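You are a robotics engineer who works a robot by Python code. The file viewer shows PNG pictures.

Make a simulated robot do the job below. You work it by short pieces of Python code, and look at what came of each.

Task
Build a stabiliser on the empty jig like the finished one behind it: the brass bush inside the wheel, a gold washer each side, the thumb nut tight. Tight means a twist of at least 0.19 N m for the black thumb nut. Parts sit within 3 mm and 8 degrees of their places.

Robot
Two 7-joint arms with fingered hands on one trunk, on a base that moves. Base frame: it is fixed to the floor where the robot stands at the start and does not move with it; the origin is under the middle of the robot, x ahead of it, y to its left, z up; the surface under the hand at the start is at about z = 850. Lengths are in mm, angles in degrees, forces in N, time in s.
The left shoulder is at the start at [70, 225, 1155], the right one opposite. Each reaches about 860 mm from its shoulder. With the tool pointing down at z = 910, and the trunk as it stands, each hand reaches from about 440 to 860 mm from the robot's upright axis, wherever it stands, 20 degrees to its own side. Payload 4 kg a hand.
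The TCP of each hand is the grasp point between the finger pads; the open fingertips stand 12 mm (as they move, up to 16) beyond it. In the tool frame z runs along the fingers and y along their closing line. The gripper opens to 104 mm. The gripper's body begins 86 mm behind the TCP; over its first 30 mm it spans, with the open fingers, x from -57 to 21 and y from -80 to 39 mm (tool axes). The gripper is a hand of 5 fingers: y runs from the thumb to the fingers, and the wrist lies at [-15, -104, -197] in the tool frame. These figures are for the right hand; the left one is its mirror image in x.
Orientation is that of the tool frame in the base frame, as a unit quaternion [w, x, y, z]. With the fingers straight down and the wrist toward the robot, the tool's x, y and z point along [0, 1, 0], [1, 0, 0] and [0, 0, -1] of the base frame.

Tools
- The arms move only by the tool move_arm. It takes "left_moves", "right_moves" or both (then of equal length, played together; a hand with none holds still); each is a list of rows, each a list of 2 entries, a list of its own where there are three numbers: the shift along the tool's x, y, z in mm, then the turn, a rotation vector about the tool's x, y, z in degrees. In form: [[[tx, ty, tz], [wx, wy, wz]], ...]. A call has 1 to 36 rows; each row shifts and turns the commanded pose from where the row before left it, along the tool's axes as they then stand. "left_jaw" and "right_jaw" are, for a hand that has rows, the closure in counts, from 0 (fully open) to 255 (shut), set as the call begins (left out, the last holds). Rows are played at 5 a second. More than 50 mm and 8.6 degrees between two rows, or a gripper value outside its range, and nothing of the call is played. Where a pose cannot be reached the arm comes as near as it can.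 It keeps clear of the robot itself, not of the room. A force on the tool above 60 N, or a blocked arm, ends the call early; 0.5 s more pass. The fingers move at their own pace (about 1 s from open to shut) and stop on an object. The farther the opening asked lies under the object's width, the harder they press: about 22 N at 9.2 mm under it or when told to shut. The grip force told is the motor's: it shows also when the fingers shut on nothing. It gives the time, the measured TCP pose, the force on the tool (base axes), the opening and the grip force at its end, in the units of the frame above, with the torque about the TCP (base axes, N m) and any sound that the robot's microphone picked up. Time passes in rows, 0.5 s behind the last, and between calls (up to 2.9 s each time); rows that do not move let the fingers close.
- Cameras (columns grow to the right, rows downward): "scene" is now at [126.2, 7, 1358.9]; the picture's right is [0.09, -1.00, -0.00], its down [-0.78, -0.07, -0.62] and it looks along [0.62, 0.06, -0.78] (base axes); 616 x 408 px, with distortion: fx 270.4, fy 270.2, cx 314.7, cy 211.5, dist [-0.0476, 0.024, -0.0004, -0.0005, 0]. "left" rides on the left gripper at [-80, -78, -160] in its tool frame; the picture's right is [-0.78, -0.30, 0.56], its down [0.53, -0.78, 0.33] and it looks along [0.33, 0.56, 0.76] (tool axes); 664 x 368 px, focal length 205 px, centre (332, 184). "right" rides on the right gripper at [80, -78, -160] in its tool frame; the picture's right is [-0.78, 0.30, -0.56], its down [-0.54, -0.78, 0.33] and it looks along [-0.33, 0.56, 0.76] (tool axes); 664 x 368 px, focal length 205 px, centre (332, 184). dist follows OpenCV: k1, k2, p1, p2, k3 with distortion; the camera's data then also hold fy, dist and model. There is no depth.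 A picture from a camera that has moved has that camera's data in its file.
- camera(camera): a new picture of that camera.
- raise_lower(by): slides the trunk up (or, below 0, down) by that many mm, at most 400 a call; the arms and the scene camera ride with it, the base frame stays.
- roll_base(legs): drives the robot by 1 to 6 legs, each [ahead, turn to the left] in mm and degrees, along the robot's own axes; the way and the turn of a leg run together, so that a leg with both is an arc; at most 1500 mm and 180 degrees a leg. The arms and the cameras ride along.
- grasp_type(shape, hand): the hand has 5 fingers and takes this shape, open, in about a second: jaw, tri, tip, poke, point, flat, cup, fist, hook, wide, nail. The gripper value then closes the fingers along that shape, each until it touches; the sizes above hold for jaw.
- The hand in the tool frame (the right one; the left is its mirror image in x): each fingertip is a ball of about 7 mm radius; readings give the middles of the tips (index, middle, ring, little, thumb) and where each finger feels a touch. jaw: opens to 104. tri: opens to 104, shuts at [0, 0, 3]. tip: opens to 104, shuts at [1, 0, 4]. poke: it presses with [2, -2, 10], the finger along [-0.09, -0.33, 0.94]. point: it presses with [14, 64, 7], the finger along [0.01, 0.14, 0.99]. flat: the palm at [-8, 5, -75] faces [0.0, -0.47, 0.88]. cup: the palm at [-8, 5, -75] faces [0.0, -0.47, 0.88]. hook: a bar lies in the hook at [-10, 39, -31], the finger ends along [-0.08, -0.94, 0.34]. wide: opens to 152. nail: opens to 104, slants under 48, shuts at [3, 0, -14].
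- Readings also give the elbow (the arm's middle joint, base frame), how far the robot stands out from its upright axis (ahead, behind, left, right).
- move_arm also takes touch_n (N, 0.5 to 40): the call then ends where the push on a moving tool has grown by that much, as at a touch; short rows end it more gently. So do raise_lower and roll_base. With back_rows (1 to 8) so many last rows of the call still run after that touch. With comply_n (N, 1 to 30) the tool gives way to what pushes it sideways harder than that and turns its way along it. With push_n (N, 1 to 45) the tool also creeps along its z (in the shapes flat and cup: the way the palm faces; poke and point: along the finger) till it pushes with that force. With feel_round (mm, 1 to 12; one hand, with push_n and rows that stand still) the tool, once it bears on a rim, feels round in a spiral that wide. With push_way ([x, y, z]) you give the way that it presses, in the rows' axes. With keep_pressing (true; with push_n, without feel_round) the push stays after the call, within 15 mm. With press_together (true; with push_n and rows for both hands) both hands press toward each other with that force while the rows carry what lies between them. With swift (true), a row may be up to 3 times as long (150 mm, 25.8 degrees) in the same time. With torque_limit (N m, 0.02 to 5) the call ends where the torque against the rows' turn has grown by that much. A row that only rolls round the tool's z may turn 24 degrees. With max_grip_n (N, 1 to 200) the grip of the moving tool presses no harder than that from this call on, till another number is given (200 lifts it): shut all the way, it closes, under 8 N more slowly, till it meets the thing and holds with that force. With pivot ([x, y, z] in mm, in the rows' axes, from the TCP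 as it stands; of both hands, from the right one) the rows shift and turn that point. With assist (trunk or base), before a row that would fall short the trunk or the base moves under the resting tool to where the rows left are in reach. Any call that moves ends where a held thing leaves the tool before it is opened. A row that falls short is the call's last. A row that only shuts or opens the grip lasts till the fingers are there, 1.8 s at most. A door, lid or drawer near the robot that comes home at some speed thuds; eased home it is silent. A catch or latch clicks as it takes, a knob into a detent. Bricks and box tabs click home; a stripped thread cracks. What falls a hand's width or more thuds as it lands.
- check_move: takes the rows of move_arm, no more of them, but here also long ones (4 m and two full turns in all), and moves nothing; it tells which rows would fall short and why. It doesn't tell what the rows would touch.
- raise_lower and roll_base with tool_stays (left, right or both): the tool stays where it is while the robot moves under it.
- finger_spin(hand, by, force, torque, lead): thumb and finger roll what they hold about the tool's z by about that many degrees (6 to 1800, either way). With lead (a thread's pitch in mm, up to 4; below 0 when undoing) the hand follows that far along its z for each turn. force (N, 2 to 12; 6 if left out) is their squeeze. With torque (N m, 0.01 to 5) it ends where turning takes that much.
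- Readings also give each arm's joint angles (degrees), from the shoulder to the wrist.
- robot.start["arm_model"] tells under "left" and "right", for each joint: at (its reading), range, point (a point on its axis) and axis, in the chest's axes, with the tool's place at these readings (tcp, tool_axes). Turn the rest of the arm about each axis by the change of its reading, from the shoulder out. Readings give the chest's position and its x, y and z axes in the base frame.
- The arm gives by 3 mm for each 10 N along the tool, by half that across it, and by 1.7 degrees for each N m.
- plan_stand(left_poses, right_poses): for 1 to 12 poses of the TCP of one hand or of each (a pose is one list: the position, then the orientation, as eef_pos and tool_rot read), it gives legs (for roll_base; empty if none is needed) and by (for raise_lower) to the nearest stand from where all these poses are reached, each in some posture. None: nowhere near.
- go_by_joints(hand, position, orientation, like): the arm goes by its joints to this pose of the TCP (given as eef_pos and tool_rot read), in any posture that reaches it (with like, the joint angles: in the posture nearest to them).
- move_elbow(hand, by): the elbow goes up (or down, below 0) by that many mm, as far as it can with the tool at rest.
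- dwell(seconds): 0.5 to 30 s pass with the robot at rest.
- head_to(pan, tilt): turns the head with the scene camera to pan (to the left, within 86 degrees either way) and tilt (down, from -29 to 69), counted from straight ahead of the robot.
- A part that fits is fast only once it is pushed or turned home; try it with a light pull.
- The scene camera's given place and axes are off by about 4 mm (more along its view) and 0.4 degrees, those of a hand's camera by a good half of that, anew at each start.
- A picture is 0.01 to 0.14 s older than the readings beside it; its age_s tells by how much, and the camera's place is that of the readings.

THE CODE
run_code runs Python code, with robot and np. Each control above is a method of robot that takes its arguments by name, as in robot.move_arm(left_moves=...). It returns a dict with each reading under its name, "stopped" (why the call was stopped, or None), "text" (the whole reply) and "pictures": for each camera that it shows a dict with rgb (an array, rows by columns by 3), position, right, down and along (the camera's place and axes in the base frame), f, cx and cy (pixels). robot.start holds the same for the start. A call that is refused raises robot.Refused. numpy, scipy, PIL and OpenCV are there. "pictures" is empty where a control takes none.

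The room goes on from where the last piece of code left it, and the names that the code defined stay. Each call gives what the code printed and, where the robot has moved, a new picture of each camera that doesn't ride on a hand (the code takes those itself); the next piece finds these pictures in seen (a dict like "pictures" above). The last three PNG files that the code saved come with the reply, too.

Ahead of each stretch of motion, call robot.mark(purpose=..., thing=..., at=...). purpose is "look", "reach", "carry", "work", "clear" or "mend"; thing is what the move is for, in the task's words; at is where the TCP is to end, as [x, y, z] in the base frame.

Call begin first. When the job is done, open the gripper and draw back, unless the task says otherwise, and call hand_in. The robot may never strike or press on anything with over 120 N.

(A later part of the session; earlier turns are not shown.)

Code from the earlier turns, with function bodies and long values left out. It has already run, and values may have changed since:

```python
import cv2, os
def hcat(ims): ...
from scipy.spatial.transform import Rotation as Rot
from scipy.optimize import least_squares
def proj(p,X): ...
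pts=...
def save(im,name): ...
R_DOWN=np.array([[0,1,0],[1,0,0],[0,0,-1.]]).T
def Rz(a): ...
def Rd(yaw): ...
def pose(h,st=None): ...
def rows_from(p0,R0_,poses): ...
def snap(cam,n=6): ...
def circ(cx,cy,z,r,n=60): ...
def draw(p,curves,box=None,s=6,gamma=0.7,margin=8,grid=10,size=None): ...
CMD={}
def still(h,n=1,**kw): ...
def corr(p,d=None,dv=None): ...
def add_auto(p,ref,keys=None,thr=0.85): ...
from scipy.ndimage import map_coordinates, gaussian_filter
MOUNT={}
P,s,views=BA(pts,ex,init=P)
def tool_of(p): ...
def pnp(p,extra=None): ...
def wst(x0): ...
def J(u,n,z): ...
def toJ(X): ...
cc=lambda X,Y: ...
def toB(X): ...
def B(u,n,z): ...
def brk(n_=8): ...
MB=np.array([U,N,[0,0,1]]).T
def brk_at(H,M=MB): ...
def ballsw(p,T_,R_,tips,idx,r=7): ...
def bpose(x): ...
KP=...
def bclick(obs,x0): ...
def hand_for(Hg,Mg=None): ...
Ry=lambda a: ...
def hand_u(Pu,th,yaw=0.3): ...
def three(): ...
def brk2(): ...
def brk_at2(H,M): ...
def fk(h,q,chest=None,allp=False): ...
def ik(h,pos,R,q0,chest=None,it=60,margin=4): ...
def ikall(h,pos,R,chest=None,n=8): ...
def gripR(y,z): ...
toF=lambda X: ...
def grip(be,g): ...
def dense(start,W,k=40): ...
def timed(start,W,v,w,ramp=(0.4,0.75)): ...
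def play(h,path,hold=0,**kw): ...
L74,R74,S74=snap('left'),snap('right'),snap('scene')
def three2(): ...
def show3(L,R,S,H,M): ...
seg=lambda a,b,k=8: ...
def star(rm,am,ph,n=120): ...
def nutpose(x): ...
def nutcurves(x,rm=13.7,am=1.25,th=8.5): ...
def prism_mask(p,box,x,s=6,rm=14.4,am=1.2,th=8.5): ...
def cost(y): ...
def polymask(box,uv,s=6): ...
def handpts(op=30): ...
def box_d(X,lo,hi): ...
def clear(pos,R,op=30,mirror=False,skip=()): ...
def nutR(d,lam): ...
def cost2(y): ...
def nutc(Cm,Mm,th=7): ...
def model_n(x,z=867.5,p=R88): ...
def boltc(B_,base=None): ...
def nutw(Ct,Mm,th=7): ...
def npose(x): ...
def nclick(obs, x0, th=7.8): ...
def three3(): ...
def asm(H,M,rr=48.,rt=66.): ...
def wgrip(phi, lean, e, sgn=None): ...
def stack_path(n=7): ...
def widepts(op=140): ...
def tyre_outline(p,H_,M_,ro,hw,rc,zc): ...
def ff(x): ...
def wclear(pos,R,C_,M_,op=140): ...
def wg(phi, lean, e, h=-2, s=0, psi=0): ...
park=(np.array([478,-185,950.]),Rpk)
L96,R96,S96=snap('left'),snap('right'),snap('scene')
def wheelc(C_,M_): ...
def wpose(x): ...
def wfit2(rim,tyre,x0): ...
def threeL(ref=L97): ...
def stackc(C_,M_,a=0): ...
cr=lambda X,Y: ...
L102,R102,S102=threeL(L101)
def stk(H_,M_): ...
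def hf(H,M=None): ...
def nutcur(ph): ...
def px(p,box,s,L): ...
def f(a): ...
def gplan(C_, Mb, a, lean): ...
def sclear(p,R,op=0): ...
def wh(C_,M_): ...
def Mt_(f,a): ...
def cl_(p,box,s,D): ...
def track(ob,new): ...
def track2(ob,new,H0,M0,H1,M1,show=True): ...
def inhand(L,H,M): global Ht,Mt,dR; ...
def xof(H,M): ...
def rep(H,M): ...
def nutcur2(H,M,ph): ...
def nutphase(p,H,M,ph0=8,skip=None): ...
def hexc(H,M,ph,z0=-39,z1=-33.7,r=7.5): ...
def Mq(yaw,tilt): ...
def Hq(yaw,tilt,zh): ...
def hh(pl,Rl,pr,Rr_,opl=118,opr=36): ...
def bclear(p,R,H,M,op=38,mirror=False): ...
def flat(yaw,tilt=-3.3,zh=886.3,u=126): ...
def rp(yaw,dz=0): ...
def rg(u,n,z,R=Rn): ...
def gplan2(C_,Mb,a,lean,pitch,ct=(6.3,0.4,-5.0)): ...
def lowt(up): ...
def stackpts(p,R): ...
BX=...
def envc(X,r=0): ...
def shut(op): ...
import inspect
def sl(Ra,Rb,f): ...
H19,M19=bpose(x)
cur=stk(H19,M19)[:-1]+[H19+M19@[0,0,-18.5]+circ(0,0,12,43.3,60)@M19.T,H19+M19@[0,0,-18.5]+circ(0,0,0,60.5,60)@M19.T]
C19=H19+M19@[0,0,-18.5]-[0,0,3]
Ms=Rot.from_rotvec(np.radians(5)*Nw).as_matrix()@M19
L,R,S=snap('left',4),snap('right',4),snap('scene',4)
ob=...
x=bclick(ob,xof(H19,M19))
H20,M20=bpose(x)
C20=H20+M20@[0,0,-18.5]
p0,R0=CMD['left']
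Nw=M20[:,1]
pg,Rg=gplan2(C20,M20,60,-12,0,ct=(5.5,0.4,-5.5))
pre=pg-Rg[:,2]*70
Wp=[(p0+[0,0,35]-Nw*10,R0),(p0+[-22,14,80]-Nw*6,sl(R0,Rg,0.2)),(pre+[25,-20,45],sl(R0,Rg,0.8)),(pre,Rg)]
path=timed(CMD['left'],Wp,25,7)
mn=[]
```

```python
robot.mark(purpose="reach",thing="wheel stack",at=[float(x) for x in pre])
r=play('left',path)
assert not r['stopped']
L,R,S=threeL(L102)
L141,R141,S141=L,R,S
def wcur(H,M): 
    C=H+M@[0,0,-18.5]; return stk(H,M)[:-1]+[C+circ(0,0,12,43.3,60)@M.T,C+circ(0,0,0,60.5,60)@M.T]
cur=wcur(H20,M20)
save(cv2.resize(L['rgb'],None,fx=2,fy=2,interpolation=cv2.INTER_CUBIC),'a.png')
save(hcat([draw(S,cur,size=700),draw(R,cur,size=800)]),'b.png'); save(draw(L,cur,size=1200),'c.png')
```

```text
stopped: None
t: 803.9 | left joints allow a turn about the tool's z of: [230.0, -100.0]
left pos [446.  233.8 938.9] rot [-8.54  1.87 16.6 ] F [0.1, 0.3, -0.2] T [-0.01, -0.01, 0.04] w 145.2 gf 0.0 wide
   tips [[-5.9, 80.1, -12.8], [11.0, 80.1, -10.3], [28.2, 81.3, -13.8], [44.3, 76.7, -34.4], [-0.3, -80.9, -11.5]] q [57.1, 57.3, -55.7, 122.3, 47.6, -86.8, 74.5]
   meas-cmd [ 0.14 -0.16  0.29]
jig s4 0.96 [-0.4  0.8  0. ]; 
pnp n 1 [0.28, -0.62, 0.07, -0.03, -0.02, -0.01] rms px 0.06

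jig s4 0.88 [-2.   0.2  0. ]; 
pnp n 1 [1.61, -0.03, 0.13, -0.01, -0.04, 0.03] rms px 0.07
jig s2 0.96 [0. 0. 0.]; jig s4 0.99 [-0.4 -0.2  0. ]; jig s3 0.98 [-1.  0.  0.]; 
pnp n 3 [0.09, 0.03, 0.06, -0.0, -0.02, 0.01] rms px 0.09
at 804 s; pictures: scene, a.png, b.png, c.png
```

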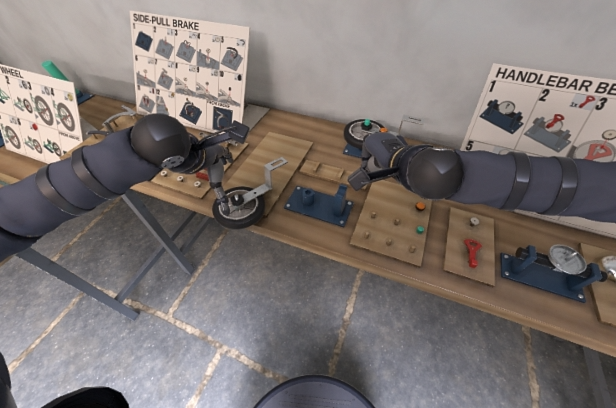

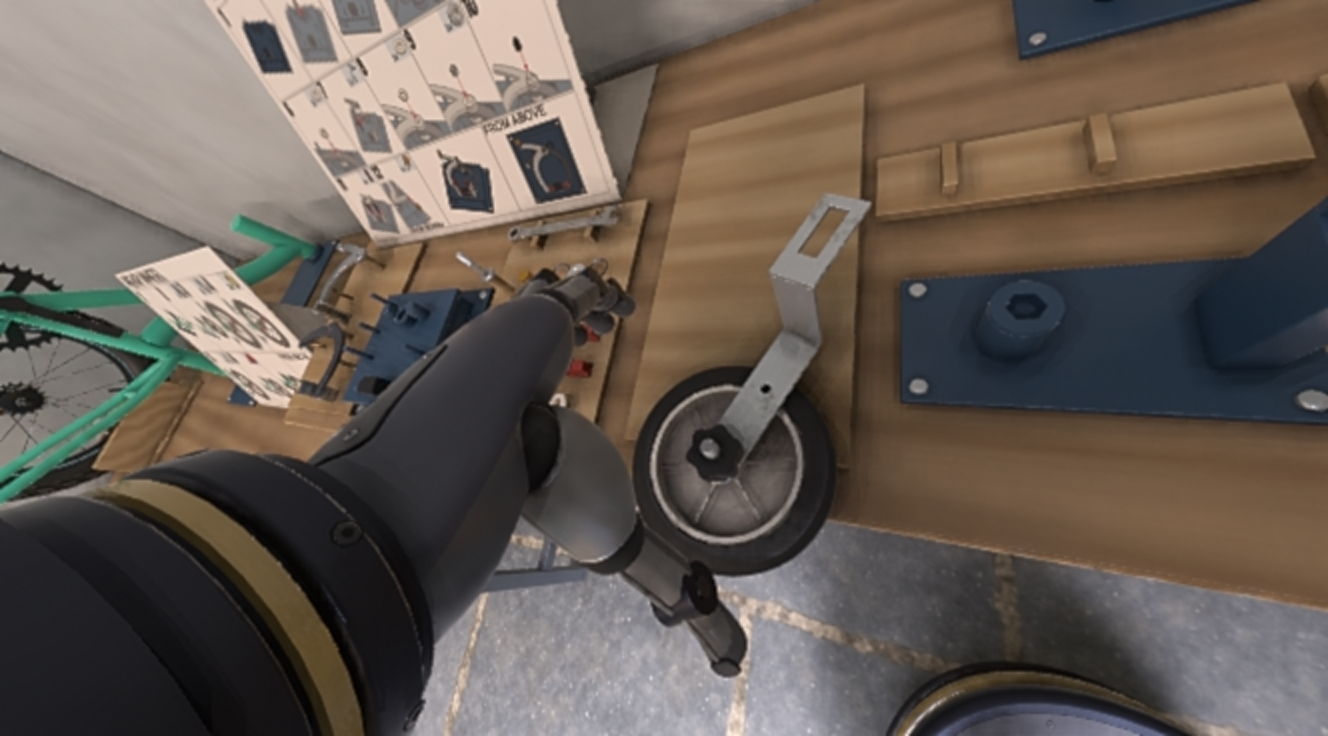

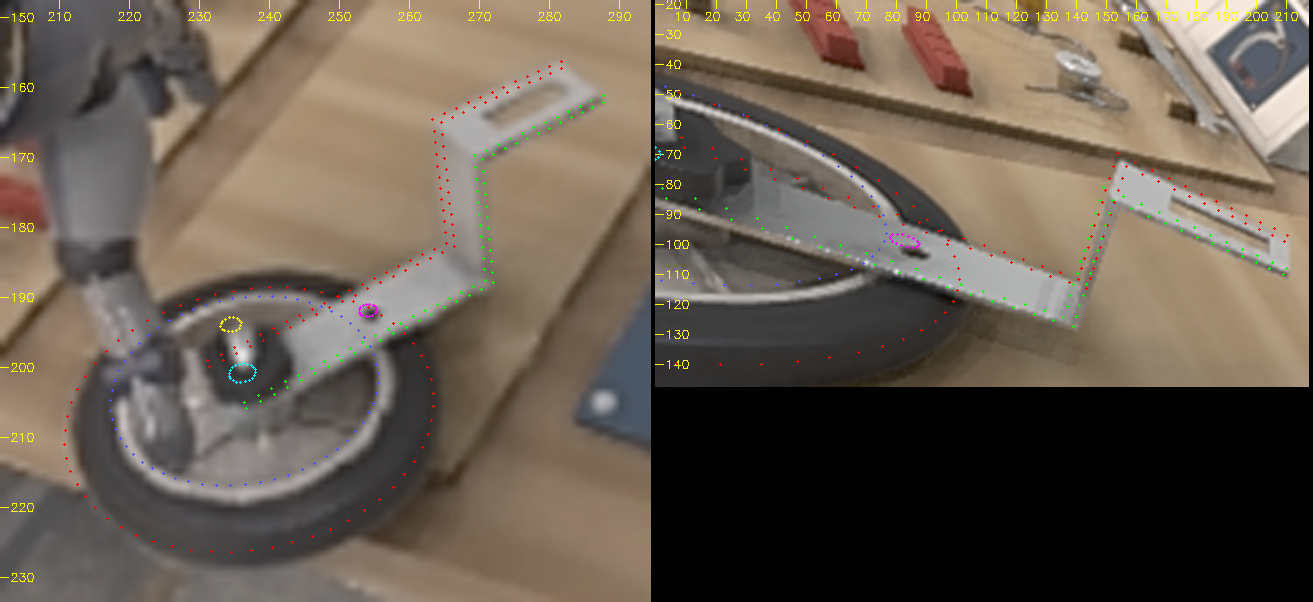

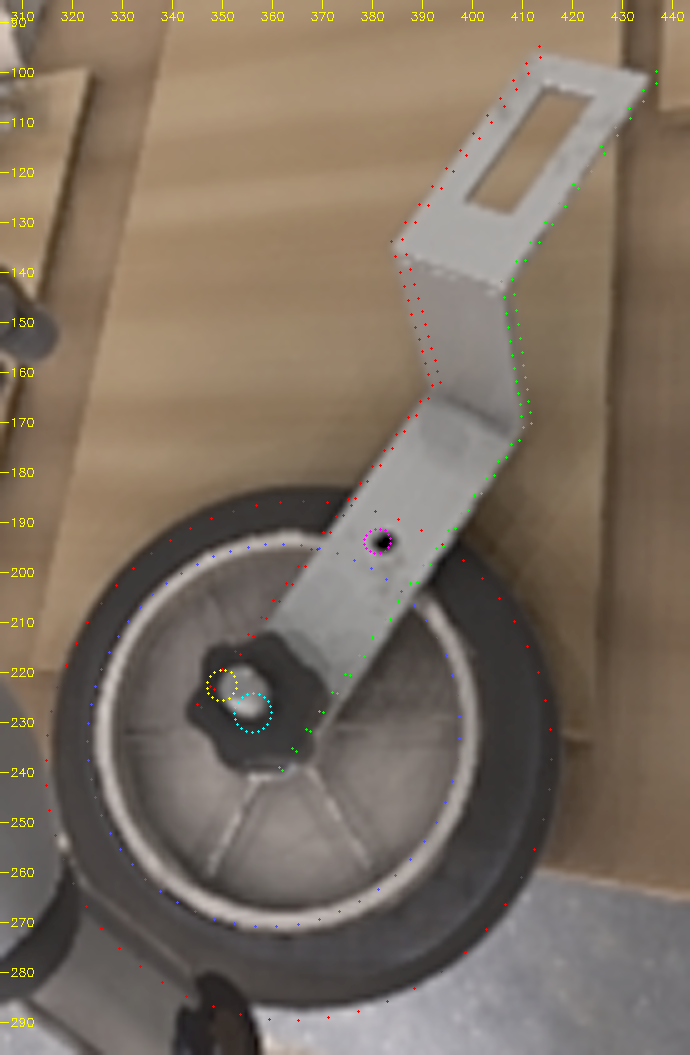

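```python
print({k:np.round(v,1).tolist() for k,v in P.items()})
q=corr(L); H_,W_=L['rgb'].shape[:2]
ims=[]
for k in P:
    uv=proj(q,P[k])[0]
    if 8<uv[0]<W_-6 and 8<uv[1]<H_-8 and (P[k]-q['position'])@q['along']>0:
        x0,y0=int(uv[0])-8,int(uv[1])-8; print(k,uv,(x0,y0))
        im=draw(L,[P[k][None]],box=(x0,y0,min(W_,x0+17),y0+17),s=12,grid=None); cv2.putText(im,k,(2,14),0,0.5,(255,255,0),1); ims.append(im)
save(np.vstack([np.pad(hcat(ims[i:i+6]),((0,4),(0,1300-hcat(ims[i:i+6]).shape[1]),(0,0))) for i in range(0,len(ims),6)]),'a.png')
```

```text
{'washer1': [400.7, -71.9, 868.2], 'washer2': [515.8, -153.6, 857.7], 'nut': [458.7, -88.2, 879.1], 'refl': [489.2, -198.7, 873.7], 'cap': [427.8, -127.9, 866.5], 'bolttop': [459.7, -148.9, 916.7], 'bolthead': [459.7, -148.8, 861.5], 'peg1': [386.8, -119.8, 870.3], 'peg2': [442.7, -140.2, 869.5], 'bushtop': [373.2, -167.7, 893.1], 'board c1': [548.7, -244.0, 855.6], 'board c2': [380.9, -35.8, 855.6], 'jig s1': [534.5, 99.3, 856.0], 'jig s2': [474.8, 116.3, 855.9], 'jig s3': [496.8, -32.2, 855.9], 'jig s4': [436.9, -15.3, 856.0], 'socket': [492.8, 68.0, 887.9], 'br hole1': [608.8, 76.1, 869.3], 'br hole2': [595.7, 29.9, 869.1], 'br top c': [582.1, -62.1, 925.1], 'br top c2': [559.1, -55.8, 925.0], 'br top c3': [572.2, -3.9, 924.9], 'br top c4': [597.1, -11.0, 925.0], 'hub': [540.5, 215.1, 882.4], 'm cap': [713.2, -66.9, 947.2], 'm refl': [700.7, -113.5, 930.6], 'm s2': [695.5, -19.6, 855.8], 'm s4': [657.6, -151.0, 855.9], 'm s3': [717.4, -167.9, 856.0], 'm br corner': [680.5, -149.9, 919.5], 'm br top': [664.4, -199.5, 977.9]}
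jig s1 [457.53 143.94] (449, 135)
jig s2 [457.99 192.1 ] (449, 184)
jig s3 [632.76 133.91] (624, 125)
jig s4 [653.89 199.13] (645, 191)
socket [511.95 152.31] (503, 144)
br hole1 [459.74  85.28] (451, 77)
br hole2 [507.81  77.22] (499, 69)
br top c3 [588.14  26.56] (580, 18)
hub [359.67 156.43] (351, 148)
m s2 [517.41  19.04] (509, 11)
at 804 s; pictures: a.png
```

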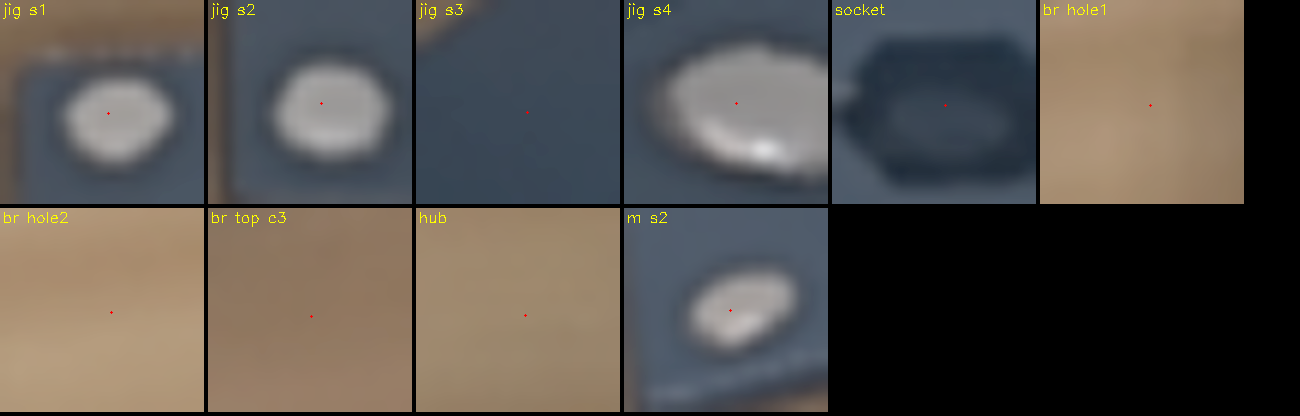

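```python
for k in pts: pts[k][:]=[o for o in pts[k] if o[0] is not L]
L.pop('dv',None)
for k,uv in {'jig s1':(458.3,144.4),'jig s2':(458.8,192.6),'m s2':(518.3,18.75),'jig s4':(655.5,199.7),'socket':(511.9,152.7)}.items(): pts[k].append((L,*uv))
pnp(L)
def rimpts(p,C,M,angs,rng=4):
    q=corr(p); g=gaussian_filter(p['rgb'].astype(float).mean(2),0.5); out=[]
    for a in np.radians(angs):
        e=np.array([np.cos(a),np.sin(a),0]); t=np.array([-np.sin(a),np.cos(a),0])
        c=proj(q,C+M@(43.3*e+[0,0,12]))[0]; tv=proj(q,C+M@(43.3*e+t+[0,0,12]))[0]-c; nv=np.array([-tv[1],tv[0]])/np.linalg.norm(tv)
        s=np.linspace(-rng,rng,81); I=map_coordinates(g,[c[1]+s*nv[1],c[0]+s*nv[0]],order=3); j=I.argmax()
        if 8<j<72 and I[j]-I.min()>35:
            w=np.maximum(0,I-(I[j]-0.3*(I[j]-I.min())))*(np.abs(s-s[j])<2); out.append((p,c+nv*(w@s/w.sum())))
    return out
def sfit(ob,rim,x0,wr=1.0):
    def f(x):
        H,M=bpose(x); C=H+M@[0,0,-18.5]; r=[proj(corr(p),H+M@np.array(KP[k]))[0]-np.array(uv) for p,k,uv in ob]; rr=[]; cache={}
        for p,uv in rim:
            if id(p) not in cache: cache[id(p)]=proj(corr(p),C+circ(0,0,12,43.3,720)@M.T)
            a=cache[id(p)]; d=a-uv; j=np.linalg.norm(d,axis=1).argmin(); t=a[(j+1)%720]-a[j-1]; t/=np.linalg.norm(t); rr.append(wr*(d[j,0]*t[1]-d[j,1]*t[0]))
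        return np.concatenate(r+[rr])
    s=least_squares(f,np.array(x0,float),jac=lambda x:np.array([(f(x+e*0.05)-f(x-e*0.05))/0.1 for e in np.eye(6)]).T,loss='soft_l1',f_scale=0.5); print(np.round(s.x,2).tolist(),np.round(s.fun,1)); return s.x
ob=cl_(L,(306,86),5,{'ep':(537,54),'em':(648,77),'tp':(396,246),'tm':(501,286),'h2':(384,542),'tip':(238,680),'s1p':(466,201),'s1m':(515,216),'s2p':(547,86),'s2m':(595,98)})
print(proj(corr(L),H20+M20@[0,0,22.15]), ob[5][2])
# recover the exact crop origin of the earlier drawing
rim=rimpts(L,C20,M20,range(40,330,20))+rimpts(S,C20,M20,list(range(50,100,20))+list(range(190,330,20)),3)
x=sfit([o for o in ob],rim,xof(H20,M20))
H21,M21=bpose(x); rep(H21,M21); C21=H21+M21@[0,0,-18.5]; print(C21,M21[:,2])
cur=wcur(H21,M21)
save(hcat([draw(S,cur,size=700),draw(R,cur,size=800)]),'b.png'); save(draw(L,cur,box=(306,86,446,298),s=5),'c.png')
```

```text
pnp n 5 [2.33, 0.16, 0.13, 0.05, -0.02, 0.04] rms px 0.32
[[350.3  223.09]] (353.1, 221.5)
[447.18, 227.3, 887.58, -2.47, 4.15, 63.94] [-0.6 -0.   0.2  0.2 -0.1  0.   0.8 -0.3  0.1 -0.2 -0.1  0.9 -0.1  0.1 -0.7 -0.   0.3 -0.1  0.2 -0.4  0.6  0.4  0.2 -0.1 -0.2 -0.5 -0.1  0.1  0.3  0.3  0.2
  0.  -0.1  0.4  0.3  0.   0.3  0.5 -0.1 -0.  -0.5 -0.3 -0.4]
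H [-140.4   -87.79  887.58] rot [-2.47  4.15 63.94] head [-141.83  -90.56  848.7 ] bar [-105.96  -17.24  878.28]
[446.11 228.31 869.13] [ 0.06 -0.05  1.  ]
at 804 s; pictures: b.png, c.png
```

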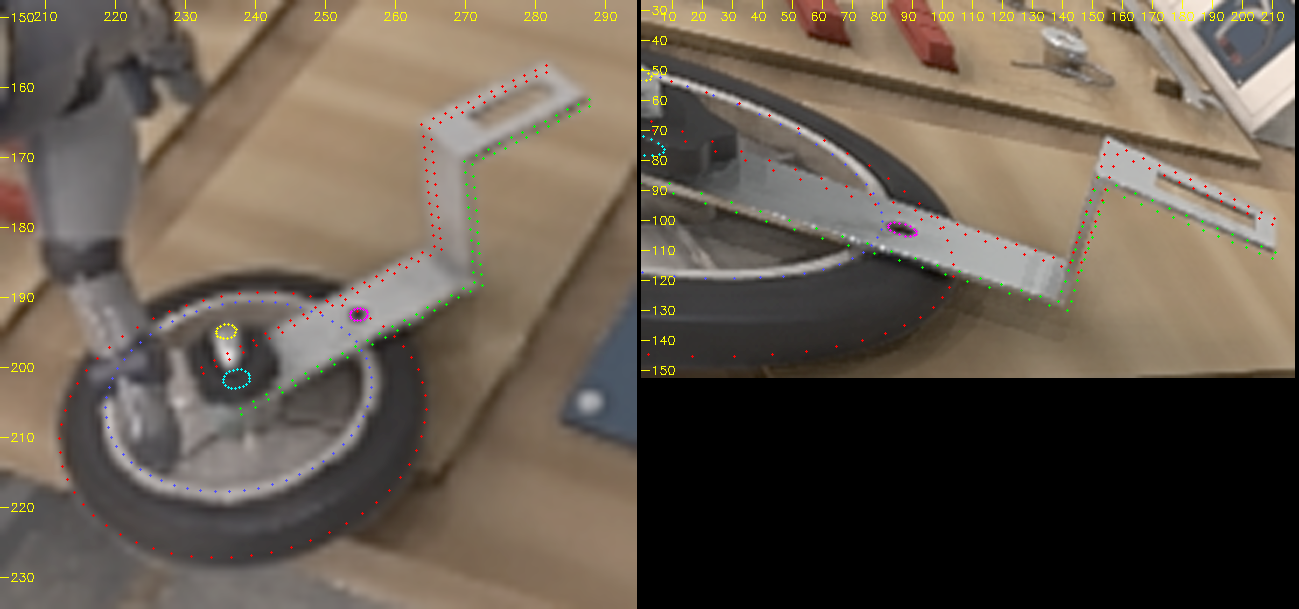

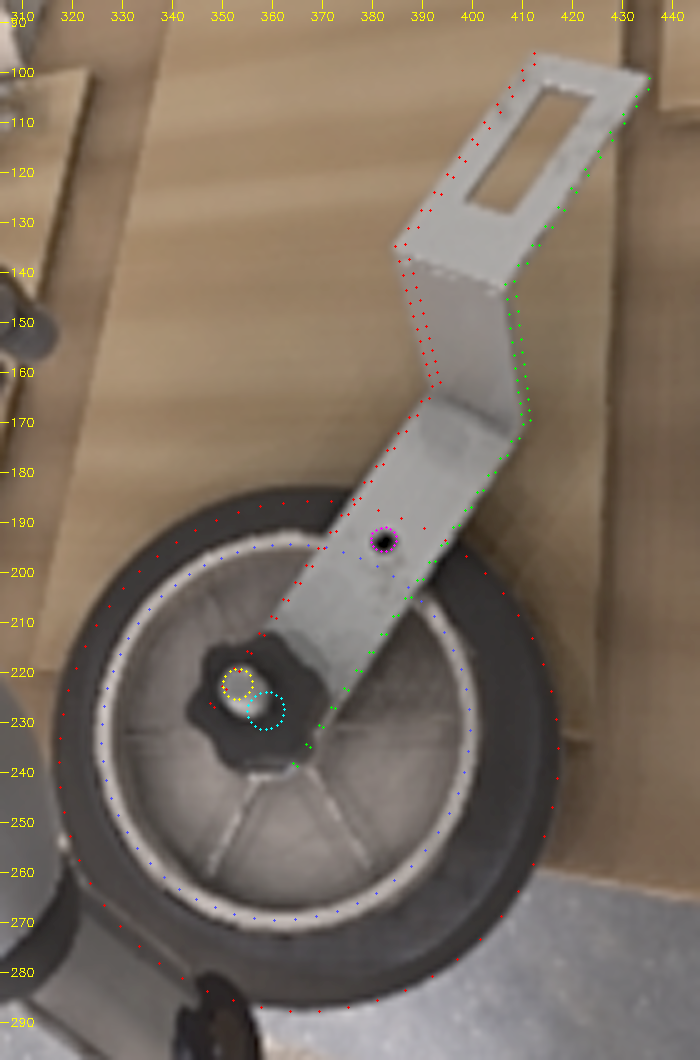

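```python
import re
print(park)
names=sorted([k for k in globals() if re.fullmatch(r'R\d+',k) and isinstance(globals()[k],dict) and 'rgb' in globals()[k]],key=lambda s:int(s[1:]))
for k in names[-40:]:
    p=globals()[k]; print(k,toJ(np.array(p['position'])).round(0),np.round(p['along'],2),end=' | ')
print()
print(pose('right'))
ph=nutphase(L,H21,M21,6)
```

```text
(array([ 478., -185.,  950.]), array([[-0.43,  0.89, -0.16],
       [ 0.84,  0.45,  0.3 ],
       [ 0.34,  0.  , -0.94]]))
R102 [ 287.  -15. 1128.] [ 0.52  0.21 -0.83] | R103 [ 287.  -15. 1128.] [ 0.52  0.21 -0.83] | R104 [ 287.  -15. 1128.] [ 0.52  0.21 -0.83] | R105 [ 287.  -15. 1128.] [ 0.52  0.21 -0.83] | R106 [ 287.  -15. 1128.] [ 0.52  0.21 -0.83] | R107 [ 287.  -15. 1128.] [ 0.52  0.21 -0.83] | R108 [ 287.  -15. 1128.] [ 0.52  0.21 -0.83] | R109 [ 287.  -15. 1128.] [ 0.52  0.21 -0.83] | R110 [ 287.  -16. 1129.] [ 0.52  0.21 -0.83] | R111 [ 287.  -16. 1129.] [ 0.52  0.21 -0.83] | R112 [ 287.  -15. 1127.] [ 0.52  0.21 -0.83] | R113 [ 287.  -15. 1127.] [ 0.52  0.21 -0.83] | R114 [ 287.  -15. 1127.] [ 0.52  0.21 -0.83] | R115 [ 287.  -15. 1127.] [ 0.52  0.21 -0.83] | R116 [ 287.  -15. 1126.] [ 0.52  0.21 -0.83] | R117 [ 287.  -15. 1126.] [ 0.52  0.21 -0.83] | R118 [ 287.  -14. 1126.] [ 0.52  0.21 -0.83] | R119 [ 287.  -14. 1126.] [ 0.52  0.21 -0.83] | R120 [ 287.  -14. 1126.] [ 0.52  0.21 -0.83] | R121 [ 287.  -15. 1127.] [ 0.52  0.21 -0.83] | R122 [ 287.  -15. 1127.] [ 0.52  0.21 -0.83] | R123 [ 287.  -15. 1127.] [ 0.52  0.21 -0.83] | R124 [ 287.  -15. 1126.] [ 0.52  0.21 -0.83] | R125 [ 287.  -15. 1127.] [ 0.52  0.21 -0.83] | R126 [  58.  -69. 1175.] [ 0.54 -0.36 -0.76] | R127 [  59.  -52. 1147.] [ 0.57 -0.33 -0.76] | R128 [  59.  -52. 1147.] [ 0.57 -0.33 -0.76] | R129 [  61.  -60. 1145.] [ 0.61 -0.31 -0.73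] | R130 [  61.  -60. 1145.] [ 0.61 -0.31 -0.73] | R131 [ 117. -109. 1107.] [ 0.83 -0.1  -0.54] | R132 [ 127. -107. 1082.] [ 0.86 -0.04 -0.51] | R133 [ 130. -108. 1084.] [ 0.86 -0.04 -0.51] | R134 [ 130. -108. 1084.] [ 0.86 -0.04 -0.51] | R135 [ 130. -107. 1083.] [ 0.86 -0.04 -0.51] | R136 [ 133. -108. 1083.] [ 0.86 -0.04 -0.51] | R137 [ 129. -107. 1082.] [ 0.86 -0.04 -0.51] | R138 [ 129. -106. 1083.] [ 0.86 -0.04 -0.51] | R139 [ 129. -107. 1082.] [ 0.86 -0.04 -0.51] | R140 [ 129. -107. 1082.] [ 0.86 -0.04 -0.51] | R141 [ 129. -107. 1082.] [ 0.86 -0.04 -0.51] | 
(array([503.1, -56.5, 962. ]), array([[-0.33,  0.88,  0.34],
       [ 0.94,  0.29,  0.15],
       [ 0.03,  0.37, -0.93]]))
[ 0.08  0.36 16.64 14.18] rms 0.167 1467
at 804 s; pictures: none, as the robot has not moved
```

```python
fn=gplan.__code__.co_filename; print(fn, wclear.__code__.co_filename, widepts.__code__.co_filename, timed.__code__.co_filename)
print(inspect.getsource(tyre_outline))
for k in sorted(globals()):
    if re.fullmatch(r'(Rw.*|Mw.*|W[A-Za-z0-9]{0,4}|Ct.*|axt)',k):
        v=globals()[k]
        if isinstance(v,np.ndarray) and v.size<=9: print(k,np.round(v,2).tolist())
im=[draw(L,[H21+(star(14.2,1.2,p_,90)+[0,0,10.5])@M21.T],size=600,gamma=0.45,margin=6) for p_ in (6,16.6)]
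save(hcat(im),'a.png')
```

```text
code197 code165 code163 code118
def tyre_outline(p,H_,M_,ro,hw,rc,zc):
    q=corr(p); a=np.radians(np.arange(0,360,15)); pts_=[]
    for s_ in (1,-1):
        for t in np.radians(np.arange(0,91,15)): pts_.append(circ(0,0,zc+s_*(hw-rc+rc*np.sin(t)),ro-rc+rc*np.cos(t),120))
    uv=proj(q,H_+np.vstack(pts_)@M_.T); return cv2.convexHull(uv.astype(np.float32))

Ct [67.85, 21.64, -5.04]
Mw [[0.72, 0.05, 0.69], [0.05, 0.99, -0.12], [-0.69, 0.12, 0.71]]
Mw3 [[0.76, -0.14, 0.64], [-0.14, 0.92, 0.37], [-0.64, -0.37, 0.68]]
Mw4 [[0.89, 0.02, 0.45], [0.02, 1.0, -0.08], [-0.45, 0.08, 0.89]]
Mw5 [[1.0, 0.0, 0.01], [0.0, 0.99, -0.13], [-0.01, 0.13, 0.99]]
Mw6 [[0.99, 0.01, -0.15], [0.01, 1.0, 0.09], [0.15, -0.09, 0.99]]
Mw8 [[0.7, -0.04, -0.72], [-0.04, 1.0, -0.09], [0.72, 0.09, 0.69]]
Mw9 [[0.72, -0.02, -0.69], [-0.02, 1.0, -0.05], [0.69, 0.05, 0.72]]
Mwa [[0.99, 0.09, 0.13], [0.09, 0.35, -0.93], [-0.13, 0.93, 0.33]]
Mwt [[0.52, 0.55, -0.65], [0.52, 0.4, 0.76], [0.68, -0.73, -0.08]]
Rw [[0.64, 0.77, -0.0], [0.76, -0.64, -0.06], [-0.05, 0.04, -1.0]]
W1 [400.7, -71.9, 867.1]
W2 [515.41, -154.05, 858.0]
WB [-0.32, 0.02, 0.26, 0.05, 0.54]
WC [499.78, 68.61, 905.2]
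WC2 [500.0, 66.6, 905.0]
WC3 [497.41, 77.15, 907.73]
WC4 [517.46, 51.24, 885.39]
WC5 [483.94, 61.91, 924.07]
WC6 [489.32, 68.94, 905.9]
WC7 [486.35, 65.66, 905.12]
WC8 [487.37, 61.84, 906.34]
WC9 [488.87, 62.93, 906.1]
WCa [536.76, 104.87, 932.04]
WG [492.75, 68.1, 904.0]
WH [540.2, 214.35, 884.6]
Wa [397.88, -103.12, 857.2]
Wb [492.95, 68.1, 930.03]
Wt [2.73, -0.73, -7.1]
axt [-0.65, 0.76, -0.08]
at 804 s; pictures: a.png
```

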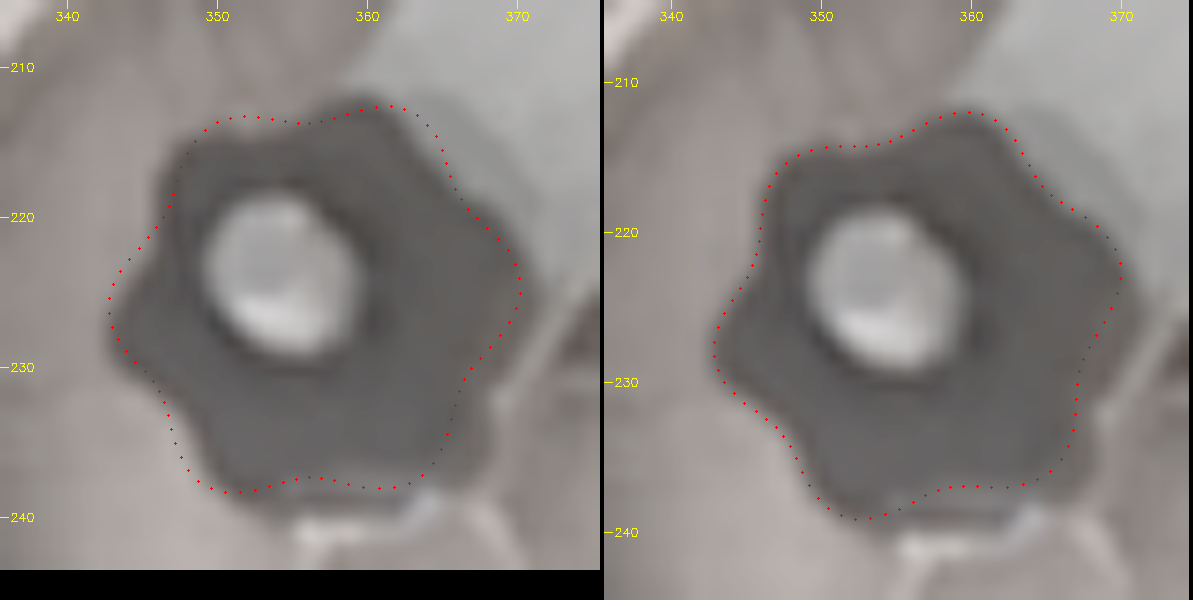

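```python
import linecache
for Ln,Hn,Mn in (('L117','H5','M5'),('L119','H6','M6'),('L120','H7','M7'),('L121','H8','M8'),('L123','H9','M9'),('L124','H10','M10'),('L125','H11','M11'),('L126','H12','M12'),('L127','H13','M13'),('L128','H14','M14')):
    try:
        T_,R_=tool_of(globals()[Ln]); H_=globals()[Hn]; M_=globals()[Mn]
        c=R_.T@(H_+M_@[0,0,-18.5]-T_); ax=R_.T@M_[:,2]; u=R_.T@M_[:,0]
        print(Ln,Hn,'C',c.round(1),'axis',ax.round(3),'lean',round(np.degrees(np.arcsin(ax[0])),1),'pitch',round(np.degrees(np.arcsin(ax[1])),1),'a',round(np.degrees(np.arctan2(-u[0],u[1])),0),'rot',np.round(xof(H_,M_)[3:],1),'H',toJ(H_).round(1))
    except Exception as e: print(Ln,e)
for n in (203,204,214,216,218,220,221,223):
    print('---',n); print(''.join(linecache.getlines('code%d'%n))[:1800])
```

```text
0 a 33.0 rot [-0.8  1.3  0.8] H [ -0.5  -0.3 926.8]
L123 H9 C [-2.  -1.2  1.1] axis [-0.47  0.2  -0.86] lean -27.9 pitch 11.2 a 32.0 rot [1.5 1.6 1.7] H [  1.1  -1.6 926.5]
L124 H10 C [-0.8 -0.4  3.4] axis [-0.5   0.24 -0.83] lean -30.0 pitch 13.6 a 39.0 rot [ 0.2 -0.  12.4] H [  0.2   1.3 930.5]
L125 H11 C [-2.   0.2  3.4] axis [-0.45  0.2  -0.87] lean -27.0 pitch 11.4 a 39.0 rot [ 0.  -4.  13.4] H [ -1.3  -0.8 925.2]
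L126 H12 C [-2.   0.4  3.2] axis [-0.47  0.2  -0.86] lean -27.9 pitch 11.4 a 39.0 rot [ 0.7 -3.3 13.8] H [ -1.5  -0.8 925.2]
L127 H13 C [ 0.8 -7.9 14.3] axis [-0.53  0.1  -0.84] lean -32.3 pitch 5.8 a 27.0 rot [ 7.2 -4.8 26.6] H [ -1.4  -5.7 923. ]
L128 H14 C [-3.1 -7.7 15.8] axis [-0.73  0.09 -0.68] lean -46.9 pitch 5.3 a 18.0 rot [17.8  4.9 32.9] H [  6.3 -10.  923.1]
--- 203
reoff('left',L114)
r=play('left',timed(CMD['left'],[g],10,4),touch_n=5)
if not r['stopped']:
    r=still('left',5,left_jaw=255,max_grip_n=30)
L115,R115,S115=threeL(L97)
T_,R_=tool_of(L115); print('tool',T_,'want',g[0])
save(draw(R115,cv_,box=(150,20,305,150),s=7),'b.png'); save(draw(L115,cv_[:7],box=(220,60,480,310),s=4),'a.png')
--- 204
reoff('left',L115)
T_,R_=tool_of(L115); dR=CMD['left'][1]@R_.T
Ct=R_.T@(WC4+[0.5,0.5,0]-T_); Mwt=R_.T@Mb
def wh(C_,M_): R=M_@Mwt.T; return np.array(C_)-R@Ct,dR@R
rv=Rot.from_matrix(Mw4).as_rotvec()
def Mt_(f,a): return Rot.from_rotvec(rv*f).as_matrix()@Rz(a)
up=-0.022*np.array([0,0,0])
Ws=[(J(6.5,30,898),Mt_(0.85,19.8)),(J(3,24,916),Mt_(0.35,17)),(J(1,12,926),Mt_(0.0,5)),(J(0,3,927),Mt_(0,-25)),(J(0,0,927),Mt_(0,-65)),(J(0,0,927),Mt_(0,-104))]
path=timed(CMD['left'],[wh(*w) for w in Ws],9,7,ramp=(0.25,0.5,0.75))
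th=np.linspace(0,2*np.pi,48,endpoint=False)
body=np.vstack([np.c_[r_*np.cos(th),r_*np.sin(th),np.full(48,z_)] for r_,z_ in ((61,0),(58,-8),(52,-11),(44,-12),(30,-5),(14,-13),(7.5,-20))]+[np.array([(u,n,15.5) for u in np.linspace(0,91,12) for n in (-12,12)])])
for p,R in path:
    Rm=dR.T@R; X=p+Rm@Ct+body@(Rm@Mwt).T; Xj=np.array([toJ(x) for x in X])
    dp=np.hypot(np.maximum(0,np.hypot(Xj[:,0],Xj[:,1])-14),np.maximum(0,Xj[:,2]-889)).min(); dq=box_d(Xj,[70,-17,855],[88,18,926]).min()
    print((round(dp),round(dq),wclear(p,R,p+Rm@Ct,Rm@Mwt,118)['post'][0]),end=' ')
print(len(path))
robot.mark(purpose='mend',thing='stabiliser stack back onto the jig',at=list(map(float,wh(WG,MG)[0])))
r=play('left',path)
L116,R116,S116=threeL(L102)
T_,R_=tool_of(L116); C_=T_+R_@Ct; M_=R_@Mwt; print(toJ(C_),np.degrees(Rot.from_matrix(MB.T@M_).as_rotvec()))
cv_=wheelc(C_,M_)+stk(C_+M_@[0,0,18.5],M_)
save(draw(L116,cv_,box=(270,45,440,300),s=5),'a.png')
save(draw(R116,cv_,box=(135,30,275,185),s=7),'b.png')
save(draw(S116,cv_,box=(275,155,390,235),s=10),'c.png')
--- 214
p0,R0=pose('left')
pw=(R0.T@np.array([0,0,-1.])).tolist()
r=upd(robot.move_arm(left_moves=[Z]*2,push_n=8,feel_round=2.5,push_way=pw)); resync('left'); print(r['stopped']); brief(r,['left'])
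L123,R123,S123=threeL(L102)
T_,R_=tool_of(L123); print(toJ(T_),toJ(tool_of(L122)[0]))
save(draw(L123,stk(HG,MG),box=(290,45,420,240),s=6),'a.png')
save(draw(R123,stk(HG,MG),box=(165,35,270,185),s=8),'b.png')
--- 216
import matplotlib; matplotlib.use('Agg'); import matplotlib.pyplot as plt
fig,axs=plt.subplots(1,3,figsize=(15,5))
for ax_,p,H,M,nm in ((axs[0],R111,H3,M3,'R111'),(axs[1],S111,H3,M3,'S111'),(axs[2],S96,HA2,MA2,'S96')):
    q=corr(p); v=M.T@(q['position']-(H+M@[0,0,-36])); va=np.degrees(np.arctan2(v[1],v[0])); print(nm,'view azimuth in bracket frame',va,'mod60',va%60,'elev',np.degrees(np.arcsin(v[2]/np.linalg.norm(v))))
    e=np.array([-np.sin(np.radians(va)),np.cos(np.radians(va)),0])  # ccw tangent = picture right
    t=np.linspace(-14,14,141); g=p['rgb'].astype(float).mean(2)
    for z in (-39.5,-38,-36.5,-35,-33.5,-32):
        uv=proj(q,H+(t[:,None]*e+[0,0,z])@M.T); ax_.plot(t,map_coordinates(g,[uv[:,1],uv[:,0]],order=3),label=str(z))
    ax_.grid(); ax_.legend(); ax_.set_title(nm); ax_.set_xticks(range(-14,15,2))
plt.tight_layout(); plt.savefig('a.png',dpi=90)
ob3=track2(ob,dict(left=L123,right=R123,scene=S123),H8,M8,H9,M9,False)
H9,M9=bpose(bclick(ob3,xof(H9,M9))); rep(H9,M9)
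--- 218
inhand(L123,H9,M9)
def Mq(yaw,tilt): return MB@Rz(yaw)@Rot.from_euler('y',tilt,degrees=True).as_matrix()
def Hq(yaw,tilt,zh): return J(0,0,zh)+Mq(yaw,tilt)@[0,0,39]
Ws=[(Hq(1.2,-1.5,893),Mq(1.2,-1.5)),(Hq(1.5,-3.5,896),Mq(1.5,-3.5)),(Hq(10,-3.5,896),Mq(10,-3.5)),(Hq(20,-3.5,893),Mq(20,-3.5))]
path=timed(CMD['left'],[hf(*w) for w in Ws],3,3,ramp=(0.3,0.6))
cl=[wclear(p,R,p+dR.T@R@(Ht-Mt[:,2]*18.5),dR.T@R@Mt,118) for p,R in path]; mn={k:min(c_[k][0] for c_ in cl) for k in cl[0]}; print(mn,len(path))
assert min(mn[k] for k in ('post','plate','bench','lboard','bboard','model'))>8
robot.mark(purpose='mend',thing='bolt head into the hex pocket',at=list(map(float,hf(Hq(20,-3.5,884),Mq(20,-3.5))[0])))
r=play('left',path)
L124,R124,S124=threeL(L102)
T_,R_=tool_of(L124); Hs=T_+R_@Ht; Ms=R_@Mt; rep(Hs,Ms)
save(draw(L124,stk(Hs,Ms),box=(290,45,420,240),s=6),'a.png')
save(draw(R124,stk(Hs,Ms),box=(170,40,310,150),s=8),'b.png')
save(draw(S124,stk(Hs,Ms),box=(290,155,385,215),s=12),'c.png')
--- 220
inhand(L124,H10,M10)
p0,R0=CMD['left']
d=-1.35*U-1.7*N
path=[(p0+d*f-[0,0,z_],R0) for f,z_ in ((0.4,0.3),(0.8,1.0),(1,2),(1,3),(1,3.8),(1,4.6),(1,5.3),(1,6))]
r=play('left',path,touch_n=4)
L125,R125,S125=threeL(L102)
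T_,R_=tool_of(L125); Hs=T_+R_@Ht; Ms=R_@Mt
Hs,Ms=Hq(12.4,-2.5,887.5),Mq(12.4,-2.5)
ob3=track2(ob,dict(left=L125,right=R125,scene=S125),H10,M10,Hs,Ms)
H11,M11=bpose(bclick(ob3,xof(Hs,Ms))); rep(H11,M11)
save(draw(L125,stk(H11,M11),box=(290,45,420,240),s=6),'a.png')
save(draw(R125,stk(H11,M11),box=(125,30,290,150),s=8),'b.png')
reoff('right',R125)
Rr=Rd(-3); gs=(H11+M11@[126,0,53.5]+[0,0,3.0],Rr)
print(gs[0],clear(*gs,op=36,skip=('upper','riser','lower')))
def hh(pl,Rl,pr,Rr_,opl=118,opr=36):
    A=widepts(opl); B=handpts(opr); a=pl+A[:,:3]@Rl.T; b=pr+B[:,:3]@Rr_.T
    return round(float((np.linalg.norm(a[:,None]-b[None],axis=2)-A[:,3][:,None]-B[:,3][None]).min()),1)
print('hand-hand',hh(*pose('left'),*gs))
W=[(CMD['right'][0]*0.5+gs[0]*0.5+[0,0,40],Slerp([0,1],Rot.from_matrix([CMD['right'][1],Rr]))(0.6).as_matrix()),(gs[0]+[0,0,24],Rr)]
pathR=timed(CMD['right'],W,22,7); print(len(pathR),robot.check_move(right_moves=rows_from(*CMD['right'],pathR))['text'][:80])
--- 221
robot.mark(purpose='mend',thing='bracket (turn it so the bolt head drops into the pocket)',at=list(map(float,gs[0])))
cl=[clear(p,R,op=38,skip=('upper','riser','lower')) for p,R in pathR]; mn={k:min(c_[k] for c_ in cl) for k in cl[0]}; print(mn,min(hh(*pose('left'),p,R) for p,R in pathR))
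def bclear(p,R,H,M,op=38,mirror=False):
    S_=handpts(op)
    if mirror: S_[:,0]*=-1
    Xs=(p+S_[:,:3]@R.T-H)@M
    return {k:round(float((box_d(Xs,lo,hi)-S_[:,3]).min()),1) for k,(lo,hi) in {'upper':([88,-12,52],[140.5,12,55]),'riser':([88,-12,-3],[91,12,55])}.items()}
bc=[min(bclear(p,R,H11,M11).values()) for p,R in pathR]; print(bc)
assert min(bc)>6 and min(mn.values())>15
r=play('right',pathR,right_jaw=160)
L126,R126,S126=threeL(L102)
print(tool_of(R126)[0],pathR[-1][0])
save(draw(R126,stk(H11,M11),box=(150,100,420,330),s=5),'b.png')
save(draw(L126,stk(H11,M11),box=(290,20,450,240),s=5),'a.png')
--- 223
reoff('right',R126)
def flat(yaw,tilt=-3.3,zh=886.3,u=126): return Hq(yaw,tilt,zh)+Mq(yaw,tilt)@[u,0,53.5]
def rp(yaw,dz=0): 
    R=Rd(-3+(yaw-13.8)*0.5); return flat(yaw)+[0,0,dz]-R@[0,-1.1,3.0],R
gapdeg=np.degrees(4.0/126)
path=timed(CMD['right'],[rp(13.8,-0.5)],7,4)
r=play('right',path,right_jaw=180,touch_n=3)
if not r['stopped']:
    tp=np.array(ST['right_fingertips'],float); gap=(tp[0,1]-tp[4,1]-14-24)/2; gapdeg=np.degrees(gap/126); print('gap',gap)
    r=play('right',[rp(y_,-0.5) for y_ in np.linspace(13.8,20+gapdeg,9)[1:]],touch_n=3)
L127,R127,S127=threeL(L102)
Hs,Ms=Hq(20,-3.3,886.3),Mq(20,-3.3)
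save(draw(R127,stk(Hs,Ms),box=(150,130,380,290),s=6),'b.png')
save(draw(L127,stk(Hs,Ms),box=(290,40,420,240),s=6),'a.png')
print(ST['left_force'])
at 804 s; pictures: none, as the robot has not moved
```

```python
for Ln,Hn,Mn in (('L116','H5','M5'),('L117','H5','M5'),('L119','H6','M6'),('L120','H7','M7'),('L121','H8','M8'),('L122','H8','M8'),('L123','H9','M9')):
    try:
        T_,R_=tool_of(globals()[Ln]); H_=globals()[Hn]; M_=globals()[Mn]
        c=R_.T@(H_+M_@[0,0,-18.5]-T_); ax=R_.T@M_[:,2]; u=R_.T@M_[:,0]
        print(Ln,Hn,'C',c.round(1),'axis',ax.round(3),'lean',round(np.degrees(np.arcsin(ax[0])),1),'pitch',round(np.degrees(np.arcsin(ax[1])),1),'a',round(np.degrees(np.arctan2(-u[0],u[1])),0),'rot',np.round(xof(H_,M_)[3:],1),'H',toJ(H_).round(1))
    except Exception as e: print(Ln,e)
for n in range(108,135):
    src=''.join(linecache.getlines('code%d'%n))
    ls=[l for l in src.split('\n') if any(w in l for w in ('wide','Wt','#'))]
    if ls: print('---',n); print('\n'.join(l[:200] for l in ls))
```

```text
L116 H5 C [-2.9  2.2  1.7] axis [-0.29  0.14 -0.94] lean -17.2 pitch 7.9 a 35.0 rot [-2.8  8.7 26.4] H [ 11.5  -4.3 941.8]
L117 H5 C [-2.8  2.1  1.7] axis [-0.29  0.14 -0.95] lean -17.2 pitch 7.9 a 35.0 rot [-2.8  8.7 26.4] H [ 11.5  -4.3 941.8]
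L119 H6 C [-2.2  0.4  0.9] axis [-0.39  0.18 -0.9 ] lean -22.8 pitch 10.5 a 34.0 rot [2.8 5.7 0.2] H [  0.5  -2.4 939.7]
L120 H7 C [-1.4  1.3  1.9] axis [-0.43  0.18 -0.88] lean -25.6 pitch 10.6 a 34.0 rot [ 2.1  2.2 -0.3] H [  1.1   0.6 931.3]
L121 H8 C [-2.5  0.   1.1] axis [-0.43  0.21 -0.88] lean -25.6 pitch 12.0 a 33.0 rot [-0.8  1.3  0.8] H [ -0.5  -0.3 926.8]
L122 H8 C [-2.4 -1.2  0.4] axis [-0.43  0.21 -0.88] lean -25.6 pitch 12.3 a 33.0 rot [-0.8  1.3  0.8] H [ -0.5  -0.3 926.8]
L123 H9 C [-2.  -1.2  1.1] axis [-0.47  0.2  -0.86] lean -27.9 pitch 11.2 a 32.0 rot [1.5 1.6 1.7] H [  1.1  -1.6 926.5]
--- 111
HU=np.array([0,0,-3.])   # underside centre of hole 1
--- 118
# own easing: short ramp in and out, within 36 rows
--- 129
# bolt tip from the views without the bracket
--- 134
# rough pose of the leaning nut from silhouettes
at 804 s; pictures: none, as the robot has not moved
```

```python
BX2=dict(BX); BX2['pboard']=([112,-100,800],[300,130,857]); BX2['pegs']=([120,-85,800],[290,90,876]); BX2['bench']=([-900,-111,780],[900,900,850])
print([ (k,toJ(np.array(P[k])).round(0).tolist()) for k in ('board c1','board c2','refl','peg1','peg2')], toJ(np.array([412,-190,860.])), toJ(np.array([559,-274,860.])))
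mR=corr(MOUNT['right']); cpos=np.array(mR['position']); print(cpos)
HP=handpts(4)
def toJv(X): return np.c_[(X[:,:2]-J(0,0,0)[:2])@MB[:2,:2],X[:,2]]
def sclear(X,r,H,M):
    Xs=(X-H)@M; d=[(box_d(Xs,lo,hi)-r).min() for lo,hi in (([88,-12,52],[140.5,12,55]),([88,-12,-3],[91,12,55]),([-12,-12,-3],[88,12,0]))]
    d.append((np.hypot(np.maximum(0,np.hypot(Xs[:,0],Xs[:,1])-61),np.maximum(0,np.abs(Xs[:,2]+18.5)-12))-r).min()); return min(d)
stations=[(Hq(y_,t_,z_),Mq(y_,t_)) for y_ in (-5,10,25,40) for t_,z_ in ((-5,884),(0,905),(0,930))]
lhs=[]
for H_,M_ in stations:
    pl,Rl=gplan2(H_+M_@[0,0,-18.5],M_,60,4,0,ct=(3,0.4,-6)); A=widepts(121); lhs.append(np.c_[pl+A[:,:3]@Rl.T,A[:,3]])
lhs=np.vstack(lhs)
rng=np.random.default_rng(0); res=[]
Rpush=Rd(-10)
for i in range(40000):
    c=J(rng.uniform(20,170),rng.uniform(-170,-50),rng.uniform(878,895))
    R_=Rz(rng.uniform(-60,30))@Rot.from_euler('y',-rng.uniform(55,115),degrees=True).as_matrix()@R_DOWN@Rot.from_euler('z',-rng.uniform(-10,70),degrees=True).as_matrix()
    p=c-R_@cpos; ok=True
    for z_ in (880,930):
        t=R_.T@(J(0,0,z_)-c); d=t@mR['along']; u_=332+205*(t@mR['right'])/d; v_=184+205*(t@mR['down'])/d
        ok&=d>0 and 70<u_<300 and 35<v_<335
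    if not ok: continue
    X=p+HP[:,:3]@R_.T; Xj=toJv(X); e=min((box_d(Xj,lo,hi)-HP[:,3]).min() for lo,hi in BX2.values())
    if e<12: continue
    s_=min(sclear(X,HP[:,3],*st) for st in stations)
    if s_<15: continue
    h_=(np.linalg.norm(X[:,None]-lhs[None,:,:3],axis=2)-HP[:,3][:,None]-lhs[:,3][None]).min()
    if h_<20: continue
    dist=np.linalg.norm(J(0,0,900)-c); ang=np.degrees(Rot.from_matrix(R_@Rpush.T).magnitude())
    res.append((dist+0.6*ang+(c[2]-880)*1.0,dist,ang,e,s_,h_,p,R_,c,(u_,v_)))
res.sort(key=lambda a:a[0]); print(len(res))
for a in res[:8]: print(np.round(a[:6],0),'tcp',toJ(a[6]).round(0),'cam',toJ(a[8]).round(0),'wrist',toJ(a[6]+a[7]@[-15,-104,-197]).round(0),'x',a[7][:,0].round(2),'z',a[7][:,2].round(2),np.round(a[9]))
```

```text
[('board c1', [284.0, 140.0, 856.0]), ('board c2', [131.0, -79.0, 856.0]), ('refl', [257.0, 70.0, 874.0]), ('peg1', [210.0, -50.0, 870.0]), ('peg2', [214.0, 9.0, 869.0])] [270.36  -6.27 860.  ] [310.46 158.22 860.  ]
[  79.89  -77.76 -160.98]
6
[222. 165.  73.  17.  22.  42.] tcp [162. -26. 931.] cam [  26. -163.  893.] wrist [  98. -238.  905.] x [ 0.6   0.76 -0.25] z [ 0.68 -0.65 -0.33] [174.  42.]
[259. 209.  77.  15.  19.  62.] tcp [179.  15. 942.] cam [ 127. -165.  884.] wrist [ 225. -200.  900.] x [ 0.2   0.92 -0.33] z [ 0.93 -0.28 -0.24] [169.  50.]
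[272. 228.  76.  19.  20.  66.] tcp [178.  25. 930.] cam [ 157. -163.  879.] wrist [ 248. -187.  925.] x [ 0.04  0.82 -0.57] z [ 0.9  -0.28 -0.33] [248.  36.]
[273. 226.  74.  15.  19.  73.] tcp [170.  35. 923.] cam [ 163. -156.  882.] wrist [ 259. -169.  923.] x [-0.04  0.86 -0.5 ] z [ 0.91 -0.17 -0.37] [242.  47.]
[274. 226.  74.  19.  18.  66.] tcp [173.  26. 924.] cam [ 155. -164.  883.] wrist [ 246. -185.  932.] x [ 0.01  0.82 -0.57] z [ 0.88 -0.27 -0.38] [256.  38.]
[277. 228.  74.  15.  16.  72.] tcp [165.  36. 919.] cam [ 165. -157.  885.] wrist [ 259. -167.  930.] x [-0.09  0.85 -0.52] z [ 0.9  -0.16 -0.41] [255.  51.]
at 804 s; pictures: none, as the robot has not moved
```

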